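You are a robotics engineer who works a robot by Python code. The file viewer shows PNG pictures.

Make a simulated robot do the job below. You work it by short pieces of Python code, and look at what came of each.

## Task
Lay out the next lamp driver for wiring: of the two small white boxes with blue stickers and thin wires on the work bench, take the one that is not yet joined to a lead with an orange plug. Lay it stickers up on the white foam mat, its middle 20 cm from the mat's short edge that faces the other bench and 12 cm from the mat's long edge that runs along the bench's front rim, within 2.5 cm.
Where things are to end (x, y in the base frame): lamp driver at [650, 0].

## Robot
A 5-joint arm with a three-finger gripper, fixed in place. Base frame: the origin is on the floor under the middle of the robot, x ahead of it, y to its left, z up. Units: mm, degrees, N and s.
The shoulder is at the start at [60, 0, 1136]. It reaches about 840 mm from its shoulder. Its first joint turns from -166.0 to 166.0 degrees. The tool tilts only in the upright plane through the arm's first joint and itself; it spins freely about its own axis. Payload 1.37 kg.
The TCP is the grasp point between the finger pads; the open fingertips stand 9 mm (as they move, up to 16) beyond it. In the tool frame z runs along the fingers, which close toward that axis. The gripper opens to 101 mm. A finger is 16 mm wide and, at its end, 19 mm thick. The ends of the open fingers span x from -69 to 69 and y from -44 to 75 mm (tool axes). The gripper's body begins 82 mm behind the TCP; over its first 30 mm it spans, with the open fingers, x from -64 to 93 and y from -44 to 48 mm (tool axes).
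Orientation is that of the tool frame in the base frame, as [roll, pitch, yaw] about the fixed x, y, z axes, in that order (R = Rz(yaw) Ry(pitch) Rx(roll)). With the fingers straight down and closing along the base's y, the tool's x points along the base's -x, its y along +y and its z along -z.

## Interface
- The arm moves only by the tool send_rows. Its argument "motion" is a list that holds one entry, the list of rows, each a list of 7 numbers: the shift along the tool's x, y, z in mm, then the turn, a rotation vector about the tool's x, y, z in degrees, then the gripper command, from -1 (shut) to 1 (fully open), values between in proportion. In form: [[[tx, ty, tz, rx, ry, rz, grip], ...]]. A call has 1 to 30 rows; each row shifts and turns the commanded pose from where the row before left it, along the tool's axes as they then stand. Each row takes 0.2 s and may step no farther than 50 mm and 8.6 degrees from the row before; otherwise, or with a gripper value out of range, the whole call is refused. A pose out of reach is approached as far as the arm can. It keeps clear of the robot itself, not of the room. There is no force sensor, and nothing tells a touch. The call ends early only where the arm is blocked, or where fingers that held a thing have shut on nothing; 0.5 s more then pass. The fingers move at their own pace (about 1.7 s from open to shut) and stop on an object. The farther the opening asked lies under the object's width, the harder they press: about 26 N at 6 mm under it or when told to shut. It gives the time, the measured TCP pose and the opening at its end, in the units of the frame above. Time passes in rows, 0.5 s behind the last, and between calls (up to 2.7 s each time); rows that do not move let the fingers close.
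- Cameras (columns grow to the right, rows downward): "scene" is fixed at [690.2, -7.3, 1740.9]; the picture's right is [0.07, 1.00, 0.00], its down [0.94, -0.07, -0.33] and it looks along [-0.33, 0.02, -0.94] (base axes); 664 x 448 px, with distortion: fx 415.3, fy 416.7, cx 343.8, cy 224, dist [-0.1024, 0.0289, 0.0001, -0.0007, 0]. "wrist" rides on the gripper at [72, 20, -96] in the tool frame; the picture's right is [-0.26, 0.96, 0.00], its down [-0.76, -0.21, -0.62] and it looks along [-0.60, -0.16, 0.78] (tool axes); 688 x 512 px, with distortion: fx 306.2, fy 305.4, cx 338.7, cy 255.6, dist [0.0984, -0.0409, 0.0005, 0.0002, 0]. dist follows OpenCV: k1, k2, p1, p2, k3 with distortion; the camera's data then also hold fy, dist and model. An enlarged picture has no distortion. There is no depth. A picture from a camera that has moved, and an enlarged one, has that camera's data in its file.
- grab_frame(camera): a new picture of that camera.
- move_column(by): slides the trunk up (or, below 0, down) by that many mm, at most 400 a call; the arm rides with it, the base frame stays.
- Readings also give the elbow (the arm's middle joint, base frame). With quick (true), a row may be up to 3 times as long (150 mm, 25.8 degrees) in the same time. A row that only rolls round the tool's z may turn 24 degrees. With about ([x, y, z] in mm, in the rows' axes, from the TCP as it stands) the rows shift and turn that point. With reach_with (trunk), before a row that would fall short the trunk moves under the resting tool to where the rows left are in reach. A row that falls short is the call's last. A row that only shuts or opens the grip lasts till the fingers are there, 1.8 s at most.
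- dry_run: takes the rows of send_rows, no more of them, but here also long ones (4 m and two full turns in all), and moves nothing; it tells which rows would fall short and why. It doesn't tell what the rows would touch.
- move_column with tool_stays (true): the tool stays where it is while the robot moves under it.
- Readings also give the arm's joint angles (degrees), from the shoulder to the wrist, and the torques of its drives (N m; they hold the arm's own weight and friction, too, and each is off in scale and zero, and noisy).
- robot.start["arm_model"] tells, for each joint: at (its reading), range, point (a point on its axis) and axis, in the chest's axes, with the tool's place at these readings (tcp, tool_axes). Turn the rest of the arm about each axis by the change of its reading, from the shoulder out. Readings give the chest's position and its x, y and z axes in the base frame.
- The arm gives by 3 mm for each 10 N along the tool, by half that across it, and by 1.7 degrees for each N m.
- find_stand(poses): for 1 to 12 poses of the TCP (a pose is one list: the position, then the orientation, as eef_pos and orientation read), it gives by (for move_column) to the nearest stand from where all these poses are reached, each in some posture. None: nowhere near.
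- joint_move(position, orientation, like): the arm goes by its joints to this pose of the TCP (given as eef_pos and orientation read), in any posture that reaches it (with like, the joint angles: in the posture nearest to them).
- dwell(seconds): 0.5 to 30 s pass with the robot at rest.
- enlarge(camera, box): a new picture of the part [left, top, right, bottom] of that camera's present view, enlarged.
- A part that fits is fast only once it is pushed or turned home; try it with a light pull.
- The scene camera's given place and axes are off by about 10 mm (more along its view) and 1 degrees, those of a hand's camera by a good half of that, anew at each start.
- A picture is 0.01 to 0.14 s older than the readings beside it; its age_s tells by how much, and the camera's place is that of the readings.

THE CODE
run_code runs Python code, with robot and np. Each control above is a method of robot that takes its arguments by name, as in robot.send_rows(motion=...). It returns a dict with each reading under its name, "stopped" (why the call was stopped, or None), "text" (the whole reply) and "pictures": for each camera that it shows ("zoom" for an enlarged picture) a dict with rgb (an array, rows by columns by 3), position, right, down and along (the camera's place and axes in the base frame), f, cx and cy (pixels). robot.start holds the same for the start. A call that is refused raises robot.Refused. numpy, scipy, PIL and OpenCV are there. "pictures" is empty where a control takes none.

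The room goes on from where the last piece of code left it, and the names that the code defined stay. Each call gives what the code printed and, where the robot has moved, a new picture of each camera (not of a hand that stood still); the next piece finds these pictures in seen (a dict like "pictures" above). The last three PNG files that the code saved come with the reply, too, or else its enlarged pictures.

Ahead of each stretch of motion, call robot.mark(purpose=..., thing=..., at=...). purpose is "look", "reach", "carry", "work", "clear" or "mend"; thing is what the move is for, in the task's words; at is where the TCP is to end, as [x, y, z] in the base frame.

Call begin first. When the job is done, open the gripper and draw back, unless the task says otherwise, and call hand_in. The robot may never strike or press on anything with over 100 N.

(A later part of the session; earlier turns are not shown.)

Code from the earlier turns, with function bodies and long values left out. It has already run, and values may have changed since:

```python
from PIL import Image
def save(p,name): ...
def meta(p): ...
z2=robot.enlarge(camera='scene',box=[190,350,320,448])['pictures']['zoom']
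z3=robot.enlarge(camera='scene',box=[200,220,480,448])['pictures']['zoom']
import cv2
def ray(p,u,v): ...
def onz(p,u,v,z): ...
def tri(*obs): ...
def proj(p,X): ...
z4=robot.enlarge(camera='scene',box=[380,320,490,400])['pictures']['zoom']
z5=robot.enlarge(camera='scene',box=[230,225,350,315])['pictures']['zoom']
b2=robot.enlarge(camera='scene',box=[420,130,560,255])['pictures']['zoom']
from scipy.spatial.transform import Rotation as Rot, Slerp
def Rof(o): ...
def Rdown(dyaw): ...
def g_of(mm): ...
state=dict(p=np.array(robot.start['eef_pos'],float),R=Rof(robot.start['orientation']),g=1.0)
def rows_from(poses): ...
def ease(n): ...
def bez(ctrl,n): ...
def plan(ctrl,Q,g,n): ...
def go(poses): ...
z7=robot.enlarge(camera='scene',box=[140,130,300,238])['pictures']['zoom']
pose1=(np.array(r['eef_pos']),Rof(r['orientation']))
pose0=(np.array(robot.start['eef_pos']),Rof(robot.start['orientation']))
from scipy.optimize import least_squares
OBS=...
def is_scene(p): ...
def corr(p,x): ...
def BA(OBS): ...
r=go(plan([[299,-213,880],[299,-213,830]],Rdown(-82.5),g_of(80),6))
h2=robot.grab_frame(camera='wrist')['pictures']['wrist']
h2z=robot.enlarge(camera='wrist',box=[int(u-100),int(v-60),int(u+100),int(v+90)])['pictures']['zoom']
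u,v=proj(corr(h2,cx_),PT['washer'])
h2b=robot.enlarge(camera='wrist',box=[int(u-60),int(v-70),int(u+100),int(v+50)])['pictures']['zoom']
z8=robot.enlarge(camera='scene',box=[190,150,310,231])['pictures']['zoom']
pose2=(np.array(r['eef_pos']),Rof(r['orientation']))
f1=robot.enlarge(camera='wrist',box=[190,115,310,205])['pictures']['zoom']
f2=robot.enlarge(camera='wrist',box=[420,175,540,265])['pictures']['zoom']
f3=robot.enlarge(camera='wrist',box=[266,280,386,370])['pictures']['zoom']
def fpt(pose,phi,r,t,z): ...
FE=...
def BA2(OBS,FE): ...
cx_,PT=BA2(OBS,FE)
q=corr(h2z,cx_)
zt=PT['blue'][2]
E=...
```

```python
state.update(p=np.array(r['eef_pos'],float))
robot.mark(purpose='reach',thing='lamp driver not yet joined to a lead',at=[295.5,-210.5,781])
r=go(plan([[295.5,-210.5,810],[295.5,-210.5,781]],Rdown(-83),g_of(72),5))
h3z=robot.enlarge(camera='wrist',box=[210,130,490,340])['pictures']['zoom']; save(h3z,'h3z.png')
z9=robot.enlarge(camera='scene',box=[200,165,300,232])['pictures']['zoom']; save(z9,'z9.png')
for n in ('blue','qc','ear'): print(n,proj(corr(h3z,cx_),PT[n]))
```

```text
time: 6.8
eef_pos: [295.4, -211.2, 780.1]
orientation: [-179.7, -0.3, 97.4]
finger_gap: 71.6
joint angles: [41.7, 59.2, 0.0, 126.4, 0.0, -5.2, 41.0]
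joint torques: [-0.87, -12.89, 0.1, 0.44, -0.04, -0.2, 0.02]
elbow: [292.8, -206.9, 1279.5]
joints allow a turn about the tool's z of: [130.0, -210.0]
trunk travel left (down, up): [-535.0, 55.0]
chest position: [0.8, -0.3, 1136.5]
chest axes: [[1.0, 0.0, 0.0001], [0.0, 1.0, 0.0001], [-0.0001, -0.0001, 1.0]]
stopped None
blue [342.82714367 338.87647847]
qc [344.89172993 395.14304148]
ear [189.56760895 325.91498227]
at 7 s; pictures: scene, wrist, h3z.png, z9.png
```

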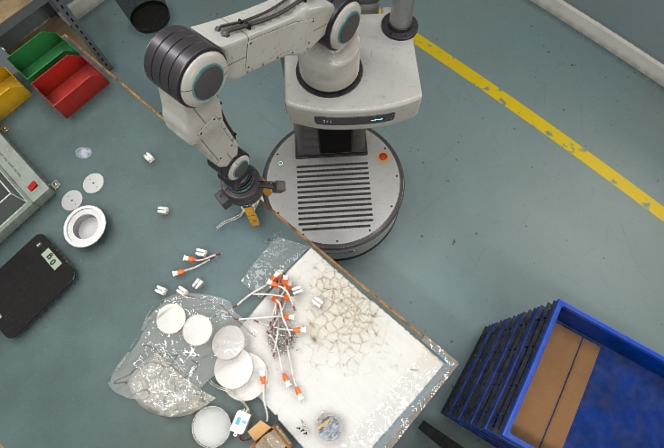

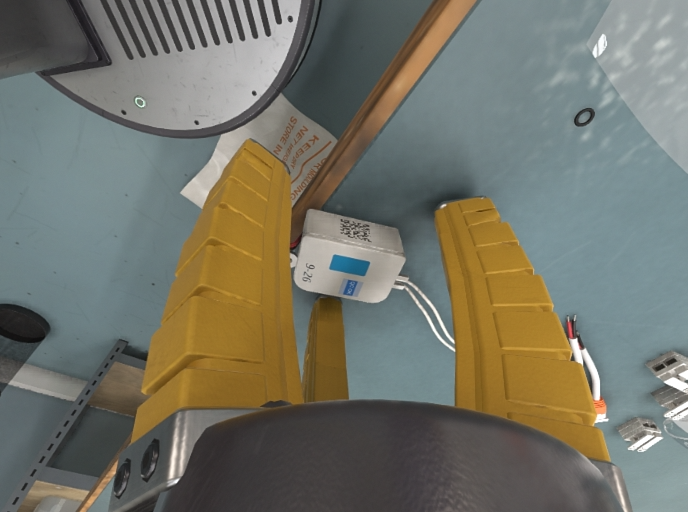

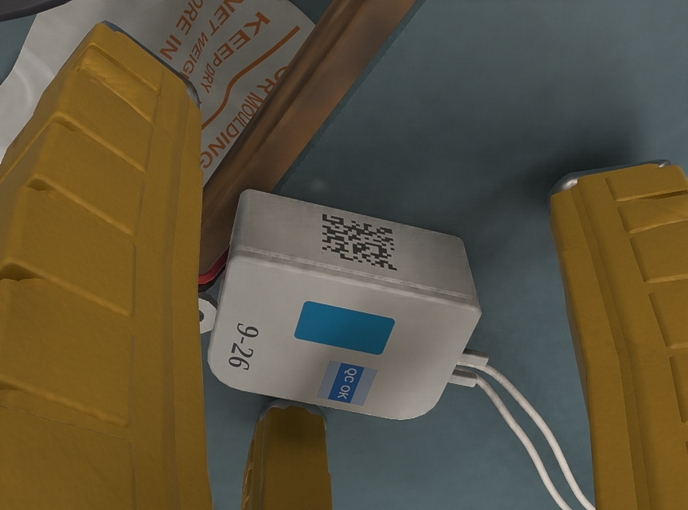

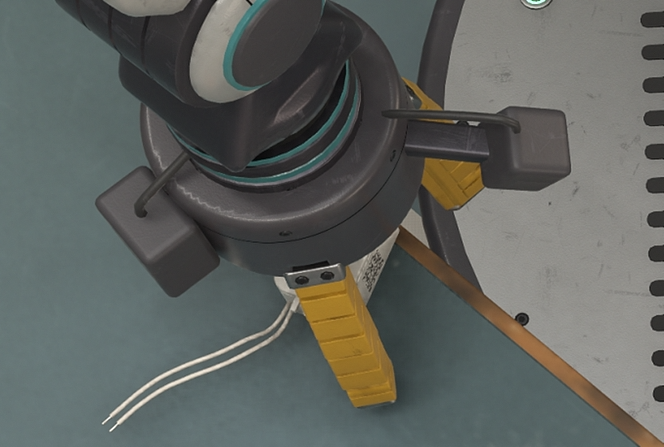

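```python
OBS['blue'].append((h3z,344,327.5)); OBS['qc'].append((h3z,347,383))
h3=seen['wrist']; OBS['washer'].append((h3,584,117))
cx_,PT=BA2(OBS,FE)
r=robot.send_rows(motion=[[[0,0,0,0,0,0,-1]]]); state['g']=-1.0; print(r['text'])
h4z=robot.enlarge(camera='wrist',box=[210,130,490,340])['pictures']['zoom']; save(h4z,'h4z.png')
```

```text
g1 [52.   8.1  0.8] [-0.2  0.6]
   g1 [52.   8.1  0.8] [ 0.  -0.6]
   g2 [50.5  7.9 -8.1] [0.1 0.1]
   g2 [50.5  7.9 -8.1] [ 0.2 -0.1]
   g3 [ 48.2   8.  -20.4] [ 0.  -0.1]
   g3 [ 48.2   8.  -20.4] [-0.   0.1]
   tipo [64.7  6.7 11.2] [0.1 0.4]
   tipo [64.7  6.7 11.2] [ 0.2 -0.2]
   tipi [42.3  0.7 12.5] [0.7 0.2]
   step [40.8  6.8 -6.7] [-0.2 -0.1]
   step [40.8  6.8 -6.7] [-0.1  0.2]
   scr [ 41.5  -0.1 -84.1] [-0.3  0.2]
   scr [ 41.5  -0.1 -84.1] [0.6 1.7]
   scr [ 41.5  -0.1 -84.1] [-1.6 -1.8]
   tips [62.1  0.4 10. ] [1.9 1.3]
   tips [62.1  0.4 10. ] [-0.8 -1.6]
   tips0 [75.2 -0.2  8.4] [-0.4 -0.9]
cost 35.97821812365103 cam [ -7.25  -1.67  -0.38  -0.64   0.27  -0.38  -3.47  -0.07 -12.08   0.73
  -0.63   0.29]
washer [ 388.1 -174.1  758.3] [0.5 0.8 1.8]
film [ 381.9 -150.1  758.4] [0.5 0.7 1.8]
film2 [ 486.2 -242.   758.3] [0.7 1.  1.8]
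matR [708.  219.4 762.8] [1.3 1.  2.3]
markl [714.8 141.7 763.2] [1.2 0.9 2.3]
markr [716.7 158.8 764.2] [1.3 1.  2.8]
tape [652.3 174.8 761.2] [1.1 0.9 2.7]
matL [415. -69. 763.] [0.7 0.8 2.2]
blue [ 294.7 -213.6  782. ] [0.4 0.8 1.8]
qc [ 293.3 -227.1  782. ] [0.4 0.8 1.8]
ear [ 268.7 -207.7  781.9] [0.7 0.9 2.5]
red [ 244.  -293.3  760. ] [0.8 1.2 2.4]
black [ 248.2 -292.9  759.8] [0.8 1.2 2.4]
wh1 [ 355.8 -304.6  772.8] [0.6 1.1 1.9]
wh2 [ 358.8 -301.9  772.6] [0.5 1.1 1.9]
btn [ -76.5 -202.4  265.6] [23.   5.  43.4]
c1 [ 288.8 -455.1  770.2] [1.  1.7 2.6]
c2 [ 298.7 -455.5  770.7] [1.  1.7 2.6]
time: 8.7
eef_pos: [296.2, -211.4, 779.8]
orientation: [179.9, 0.1, 97.0]
finger_gap: 32.1
joint angles: [41.8, 59.0, 0.0, 127.0, 0.0, -6.1, 41.3]
joint torques: [0.08, -11.63, -0.34, 0.81, 0.0, -0.06, 0.01]
elbow: [290.2, -205.4, 1281.5]
joints allow a turn about the tool's z of: [130.0, -210.0]
trunk travel left (down, up): [-535.0, 55.0]
chest position: [0.7, -0.1, 1136.5]
chest axes: [[1.0, 0.0, 0.0003], [0.0, 1.0, 0.0], [-0.0003, 0.0, 1.0]]
at 9 s; pictures: scene, wrist, h4z.png
```

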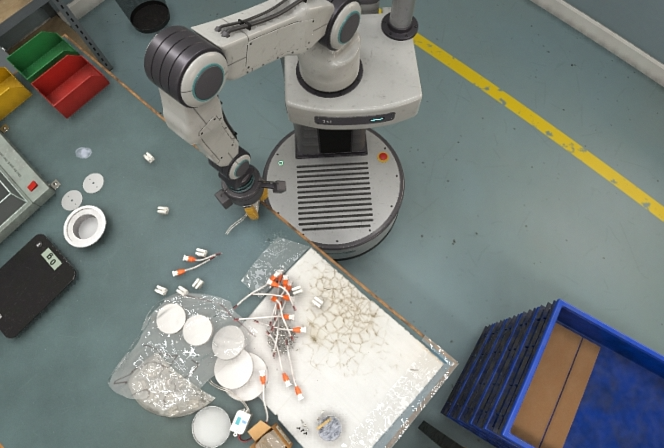

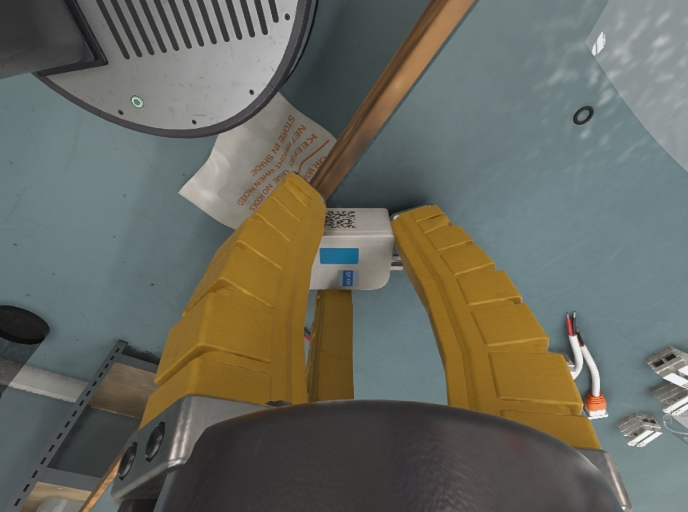

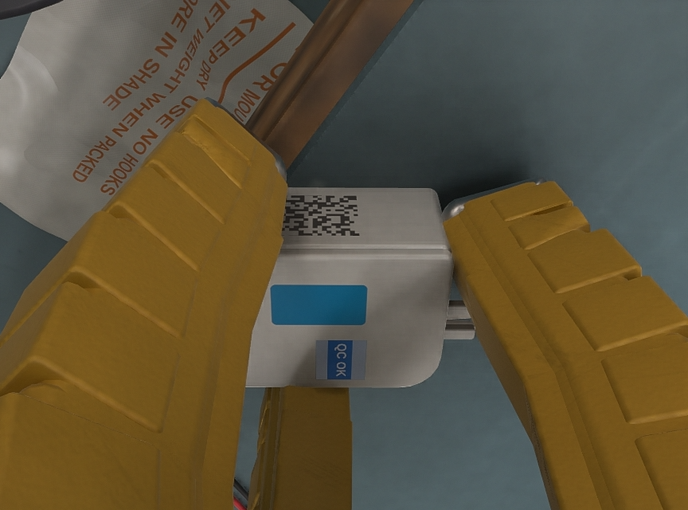

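```python
pose3=(np.array(r['eef_pos']),Rof(r['orientation']))
q=corr(h4z,cx_); zt=782
bl=onz(q,319,304.5,zt); qc=onz(q,340.5,360,zt); print(bl,qc,np.linalg.norm(bl-qc), np.linalg.norm(PT['blue']-PT['qc']))
a,b=onz(q,285,257,zt),onz(q,440,258,zt); ang=np.degrees(np.arctan2(*(b-a)[1::-1])); print(ang)
a,b=onz(q,255,386,zt),onz(q,400,387,zt); print(np.degrees(np.arctan2(*(b-a)[1::-1])))
print('bottom edge',onz(q,290,187,758.3),onz(q,430,188,758.3),'top edge',onz(q,285,255,zt),onz(q,445,257,zt))
off=np.array([292.8,-216.9,0])-np.array([294.8,-212.6,0])
cen=bl+Rot.from_euler('z',ang+23,degrees=True).apply(off); print('centre',cen)
cen_tool=pose3[1].inv().apply(cen-pose3[0]); print(cen_tool)
# mat frame
q4=corr(z4,cx_); q3=corr(z3,cx_)
for uv in [(376,240),(290,345),(208,445)]: print(onz(q4,*uv,763).round(1))
print(onz(q3,388,445,763))
e=(PT['matL']-PT['matR']); e[2]=0; e/=np.linalg.norm(e); n=np.array([-e[1],e[0],0]); print(e,n,PT['matR']+200*e+120*n)
for uv in [(265,208),(232,316),(255,343),(288,155),(311,402),(243,184),(245,285)]: print(uv,onz(q3,*uv,768).round())
z10=robot.enlarge(camera='scene',box=[190,165,300,245])['pictures']['zoom']; save(z10,'z10.png')
```

```text
[ 291.23193562 -208.77738999  782.        ] [ 293.17065081 -222.48139231  782.        ] 13.840458662904808 13.65026417609421
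-9.377444683074419
-9.44124393810535
bottom edge [ 287.28095126 -197.58730053  758.3       ] [ 314.07988043 -202.02843106  758.3       ] top edge [ 287.20821903 -197.42870304  782.        ] [ 313.86577063 -202.03075054  782.        ]
centre [ 290.30095521 -213.42747337  782.        ]
[-1.29728593 -6.09831598 -2.20838608]
[708.  219.2 763. ]
[746.7 177.4 763. ]
[782.5 138.6 763. ]
[873.5986393   33.89602406 763.        ]
[-0.7126175  -0.70155277  0.        ] [ 0.70155277 -0.7126175   0.        ] [649.61799982  -6.43240494 762.84487282]
(265, 208) [610. -92. 768.]
(232, 316) [ 729. -135.  768.]
(255, 343) [ 759. -109.  768.]
(288, 155) [548. -62. 768.]
(311, 402) [824. -49. 768.]
(243, 184) [ 580. -118.  768.]
(245, 285) [ 696. -119.  768.]
at 9 s; pictures: z10.png
```

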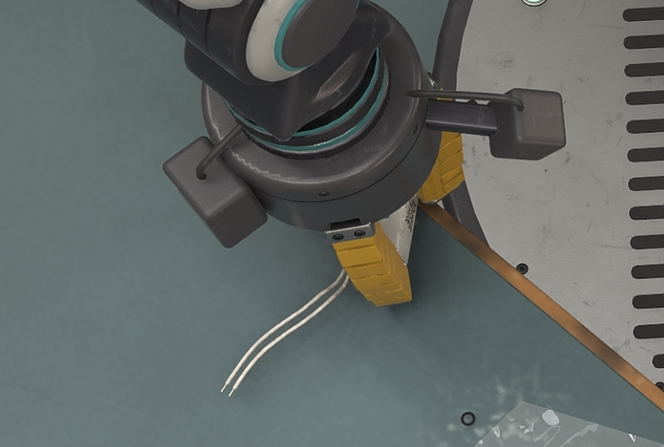

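```python
Qp=Rdown(-29)
goal=np.array([649,-4,0.])
tcp=goal-Qp.apply(cen_tool); tcp[2]=784.5; print(tcp)
state.update(p=np.array(r['eef_pos'],float),R=Rdown(-83))
p0=state['p']
ps=plan([[p0[0],p0[1],870],[p0[0]+20,p0[1],900],[tcp[0]-40,tcp[1]-40,900],[tcp[0],tcp[1],870],[tcp[0],tcp[1],815]],Qp,-1,22)
rows=rows_from(ps); print(np.round([p[0] for p in ps]))
d=robot.dry_run(motion=[rows_from(ps+[(tcp,Qp,-1)])])['text']; print(d)
if 'every row is in reach' in d:
    robot.mark(purpose='carry',thing='lamp driver to the white foam mat',at=[float(v) for v in tcp.round(1)])
    r=go(ps)
    h5z=robot.enlarge(camera='wrist',box=[210,130,490,340])['pictures']['zoom']; save(h5z,'h5z.png')
    z11=robot.enlarge(camera='scene',box=[260,280,420,400])['pictures']['zoom']; save(z11,'z11.png')
```

```text
[650.82189041   1.96264404 784.5       ]
[[ 296. -211.  783.]
 [ 296. -211.  791.]
 [ 297. -211.  805.]
 [ 302. -209.  823.]
 [ 312. -204.  841.]
 [ 330. -195.  857.]
 [ 353. -183.  867.]
 [ 379. -168.  875.]
 [ 407. -153.  880.]
 [ 436. -136.  883.]
 [ 465. -118.  884.]
 [ 494. -101.  884.]
 [ 523.  -83.  883.]
 [ 550.  -66.  880.]
 [ 576.  -50.  875.]
 [ 599.  -35.  870.]
 [ 619.  -21.  862.]
 [ 635.  -10.  852.]
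 [ 646.   -2.  839.]
 [ 650.    1.  827.]
 [ 651.    2.  818.]
 [ 651.    2.  815.]]
every row is in reach
time: 14.1
eef_pos: [650.1, 2.7, 815.6]
orientation: [-179.9, -0.1, 150.9]
finger_gap: 31.1
joint angles: [-0.2, 83.7, 0.0, 32.9, 0.0, 63.4, 29.2]
joint torques: [-0.03, -18.73, 0.13, -3.19, -0.01, -0.15, -0.06]
elbow: [403.9, 2.9, 1140.7]
joints allow a turn about the tool's z of: [140.0, -200.0]
trunk travel left (down, up): [-535.0, 55.0]
chest position: [1.3, 0.4, 1136.4]
chest axes: [[1.0, 0.0, -0.0006], [0.0, 1.0, -0.0007], [0.0006, 0.0007, 1.0]]
stopped None
at 14 s; pictures: scene, wrist, h5z.png, z11.png
```

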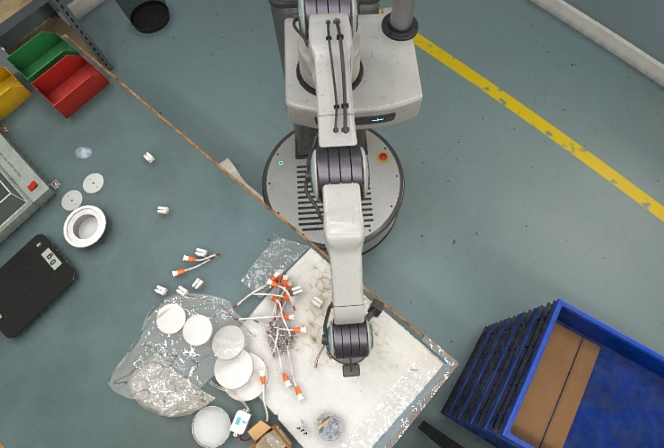

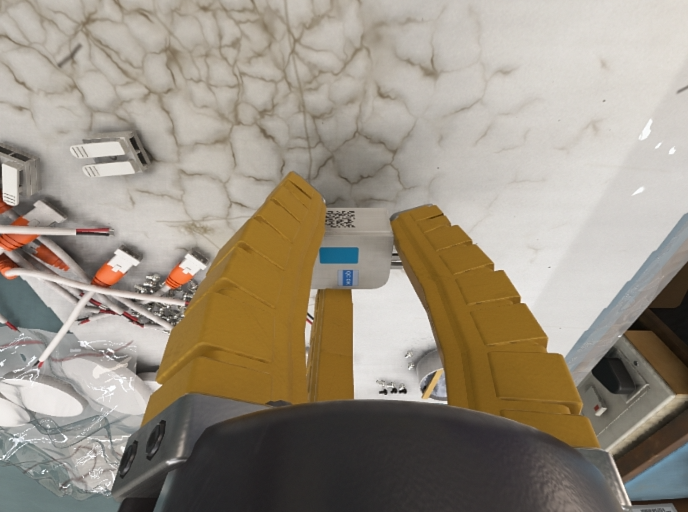

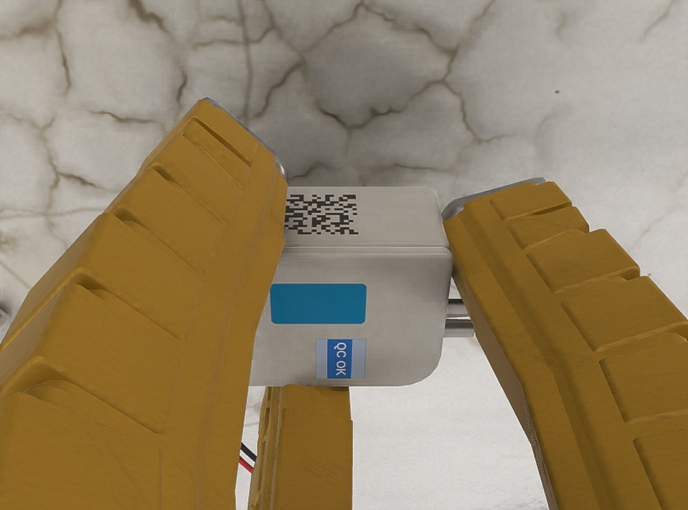

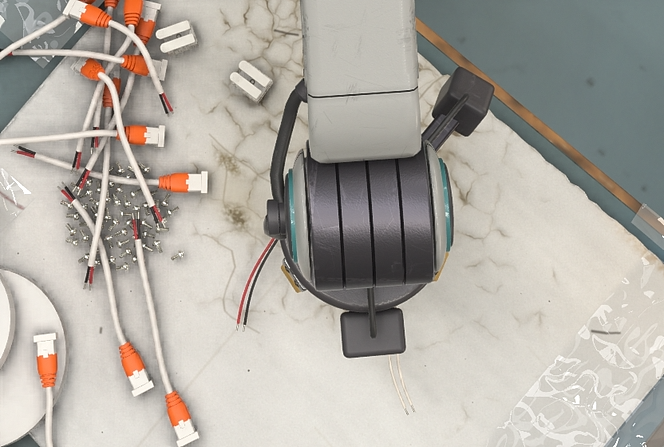

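```python
h5=seen['wrist']; c5=corr(h5,cx_); c11=corr(z11,cx_)
print(tri((c5,604,101),(corr(z4,cx_),105.5,228.5)))
print(tri((c5,677,94),(corr(z4,cx_),196,270)))
print(tri((c5,69.5,55.5),(corr(z5,cx_),519,316)))
print(tri((c5,382,392),(corr(z2,cx_),524,345)))
print(onz(c5,677,94,763),PT['markl'])
print(np.array(r['eef_pos'])+Rof(r['orientation']).apply(cen_tool))
```

```text
(array([694. , 109.4, 768.9]), [4.9, 4.9])
(array([715.2, 140.6, 763.7]), [1.1, 1.1])
(array([519.9, -35.6, 763.9]), [0.1, 0.1])
(array([ 819.7, -116.3,  764.6]), [0.7, 0.7])
[716.12359631 139.8904187  763.        ] [714.80005074 141.72080151 763.21853878]
[648.27296695  -3.2579618  817.81675872]
at 14 s; pictures: none, as the robot has not moved
```

```python
robot.mark(purpose='carry',thing='lamp driver onto the white foam mat',at=[650.8,2.0,784.3])
r=go(plan([[tcp[0],tcp[1],784.3]],Qp,-1,5))
h6z=robot.enlarge(camera='wrist',box=[210,130,490,340])['pictures']['zoom']; save(h6z,'h6z.png')
```

```text
time: 15.4
eef_pos: [650.9, 1.9, 785.5]
orientation: [-179.9, 0.0, 150.9]
finger_gap: 31.5
joint angles: [-0.2, 89.9, 0.0, 25.2, 0.0, 64.9, 29.2]
joint torques: [-0.76, -17.0, 0.09, -3.42, -0.03, -0.12, 0.06]
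elbow: [398.6, 0.2, 1101.8]
joints allow a turn about the tool's z of: [140.0, -200.0]
trunk travel left (down, up): [-535.0, 55.0]
chest position: [1.2, 0.3, 1136.4]
chest axes: [[1.0, 0.0, -0.0005], [0.0, 1.0, -0.0006], [0.0005, 0.0006, 1.0]]
stopped None
at 15 s; pictures: scene, wrist, h6z.png
```

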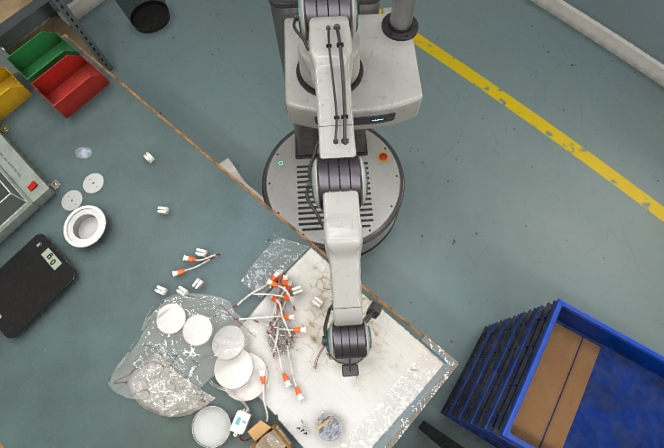

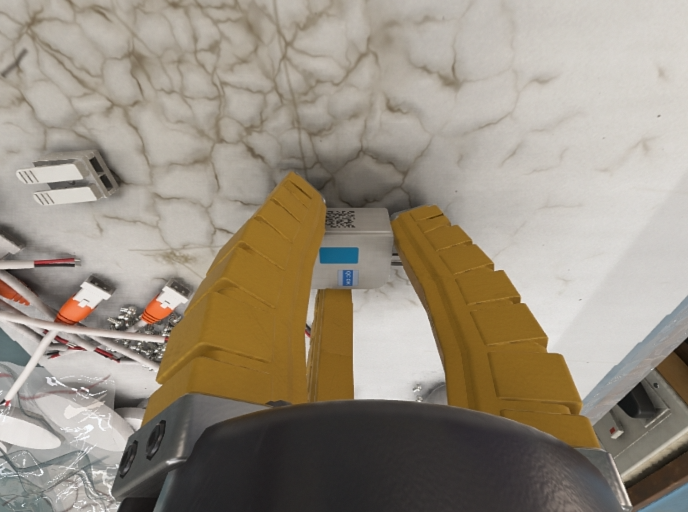

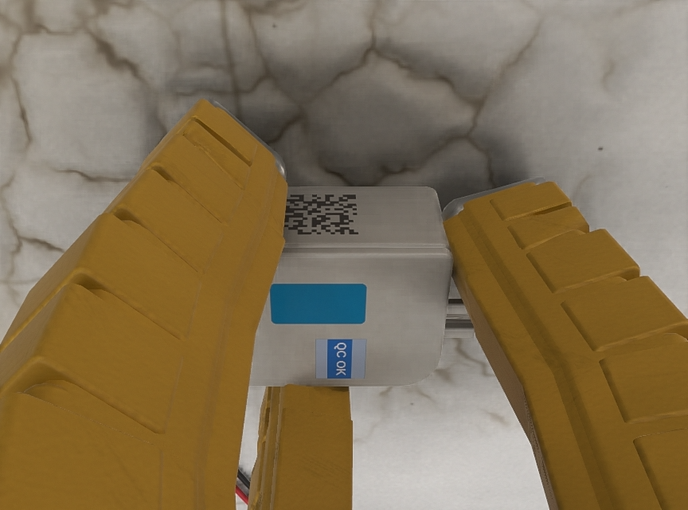

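```python
a,b=corr(h5z,cx_),corr(h6z,cx_); c6=corr(seen['wrist'],cx_)
print(tri((a,557,91.5),(b,600.5,148.5)))
print(tri((c5,604,101),(c6,659,116)))
print(tri((c5,69.5,55.5),(c6,14,63)))
print(tri((b,600.5,148.5),(c11,440,217)))
print('underside',r['eef_pos'][2]-(779.8-758.3))
```

```text
(array([664.8,  48.9, 773.8]), [0.5, 0.5])
(array([692. , 113.8, 769.7]), [0.0, 0.0])
(array([511.4, -47.7, 743.6]), [0.4, 0.4])
(array([643.3,  51.4, 808.1]), [0.1, 0.1])
underside 764.0
at 15 s; pictures: none, as the robot has not moved
```

```python
end=[520,130,960]
robot.mark(purpose='clear',thing='lamp driver',at=end)
p0=state['p'].copy()
op=[(p0,Qp,g_of(66))]
state['g']=g_of(66)
up=plan([[p0[0],p0[1],880],[p0[0],p0[1],930],end],Qp,1.0,12)
print(np.round([p[0] for p in up]))
d=robot.dry_run(motion=[rows_from(op+up)])['text']; print(d)
if 'every row is in reach' in d:
    r=go(op+up)
    z12=robot.enlarge(camera='scene',box=[200,220,480,448])['pictures']['zoom']; save(z12,'z12.png')
    z13=robot.enlarge(camera='scene',box=[295,315,395,400])['pictures']['zoom']; save(z13,'z13.png')
```

```text
[[651.   2. 790.]
 [651.   2. 806.]
 [650.   3. 830.]
 [647.   6. 860.]
 [637.  15. 891.]
 [619.  33. 916.]
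 [596.  55. 933.]
 [573.  78. 944.]
 [552.  99. 951.]
 [535. 115. 956.]
 [524. 126. 959.]
 [520. 130. 960.]]
every row is in reach
time: 19.0
eef_pos: [518.1, 129.8, 961.5]
orientation: [179.8, 0.3, 150.9]
finger_gap: 98.8
joint angles: [-15.8, 44.2, 0.0, 89.6, 0.0, 45.7, 44.9]
joint torques: [-0.69, -14.53, -0.14, -2.67, 0.01, 0.06, 0.12]
elbow: [312.6, 70.6, 1355.0]
joints allow a turn about the tool's z of: [120.0, -210.0]
trunk travel left (down, up): [-535.0, 55.0]
chest position: [0.8, 0.8, 1136.4]
chest axes: [[1.0, 0.0, -0.0002], [0.0, 1.0, -0.0011], [0.0002, 0.0011, 1.0]]
stopped None
at 19 s; pictures: scene, wrist, z12.png, z13.png
```

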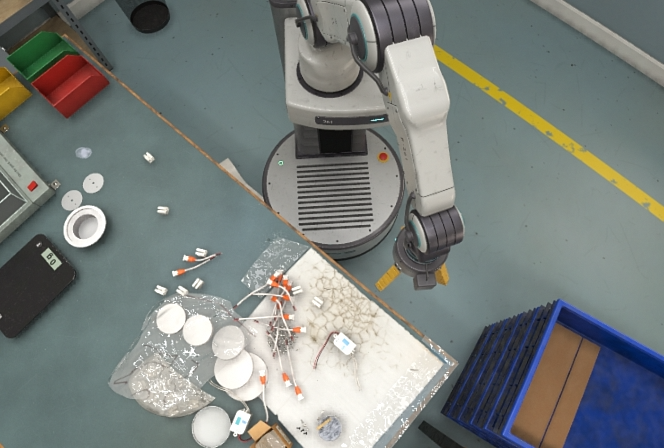

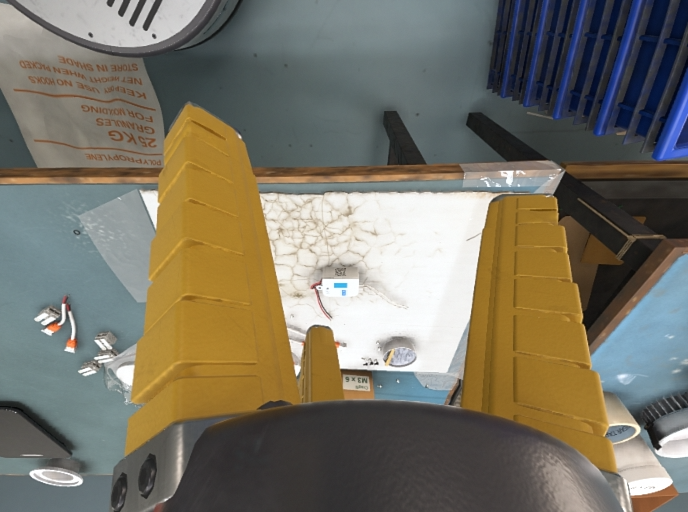

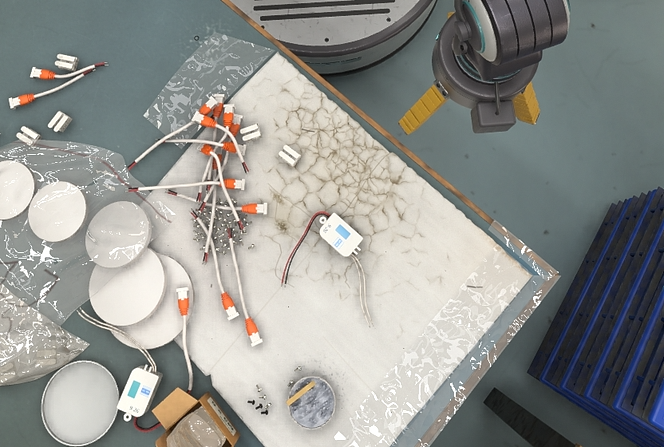

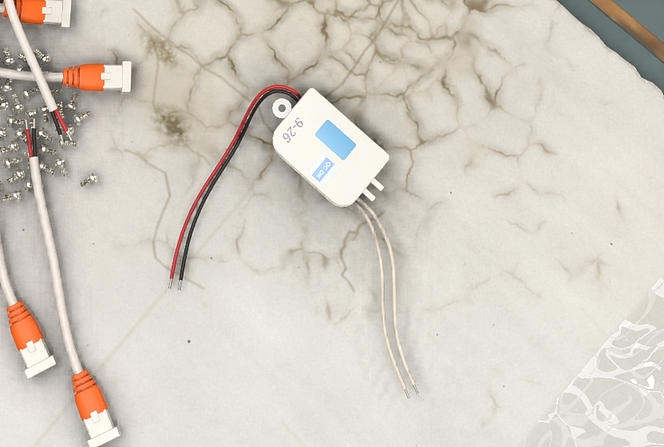

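```python
c=onz(corr(z13,cx_),328,149,787.5); print('centre',c.round(1))
def dline(c,a,b):
    d=(b-a)[:2]/np.linalg.norm((b-a)[:2]); v=(c-a)[:2]; return abs(d[0]*v[1]-d[1]*v[0])
print('to long edge',dline(c,PT['matR'],PT['matL']),'to short edge',dline(c,PT['matR'],onz(q4,208,445,763)))
df=np.abs(cv2.GaussianBlur(z12['rgb'],(5,5),0).astype(int)-cv2.GaussianBlur(z3['rgb'],(5,5),0).astype(int)).max(2)
Image.fromarray(np.clip(df*4,0,255).astype(np.uint8)).save('diff.png')
```

```text
centre [648.3  -4.3 787.5]
to long edge 117.54511846317389 to short edge 195.5855857946128
at 19 s; pictures: diff.png
```

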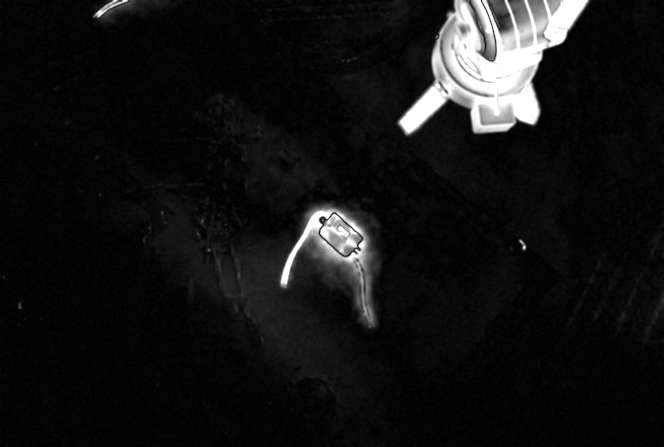

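Request:
hand_in()

```text
Handed in.
```

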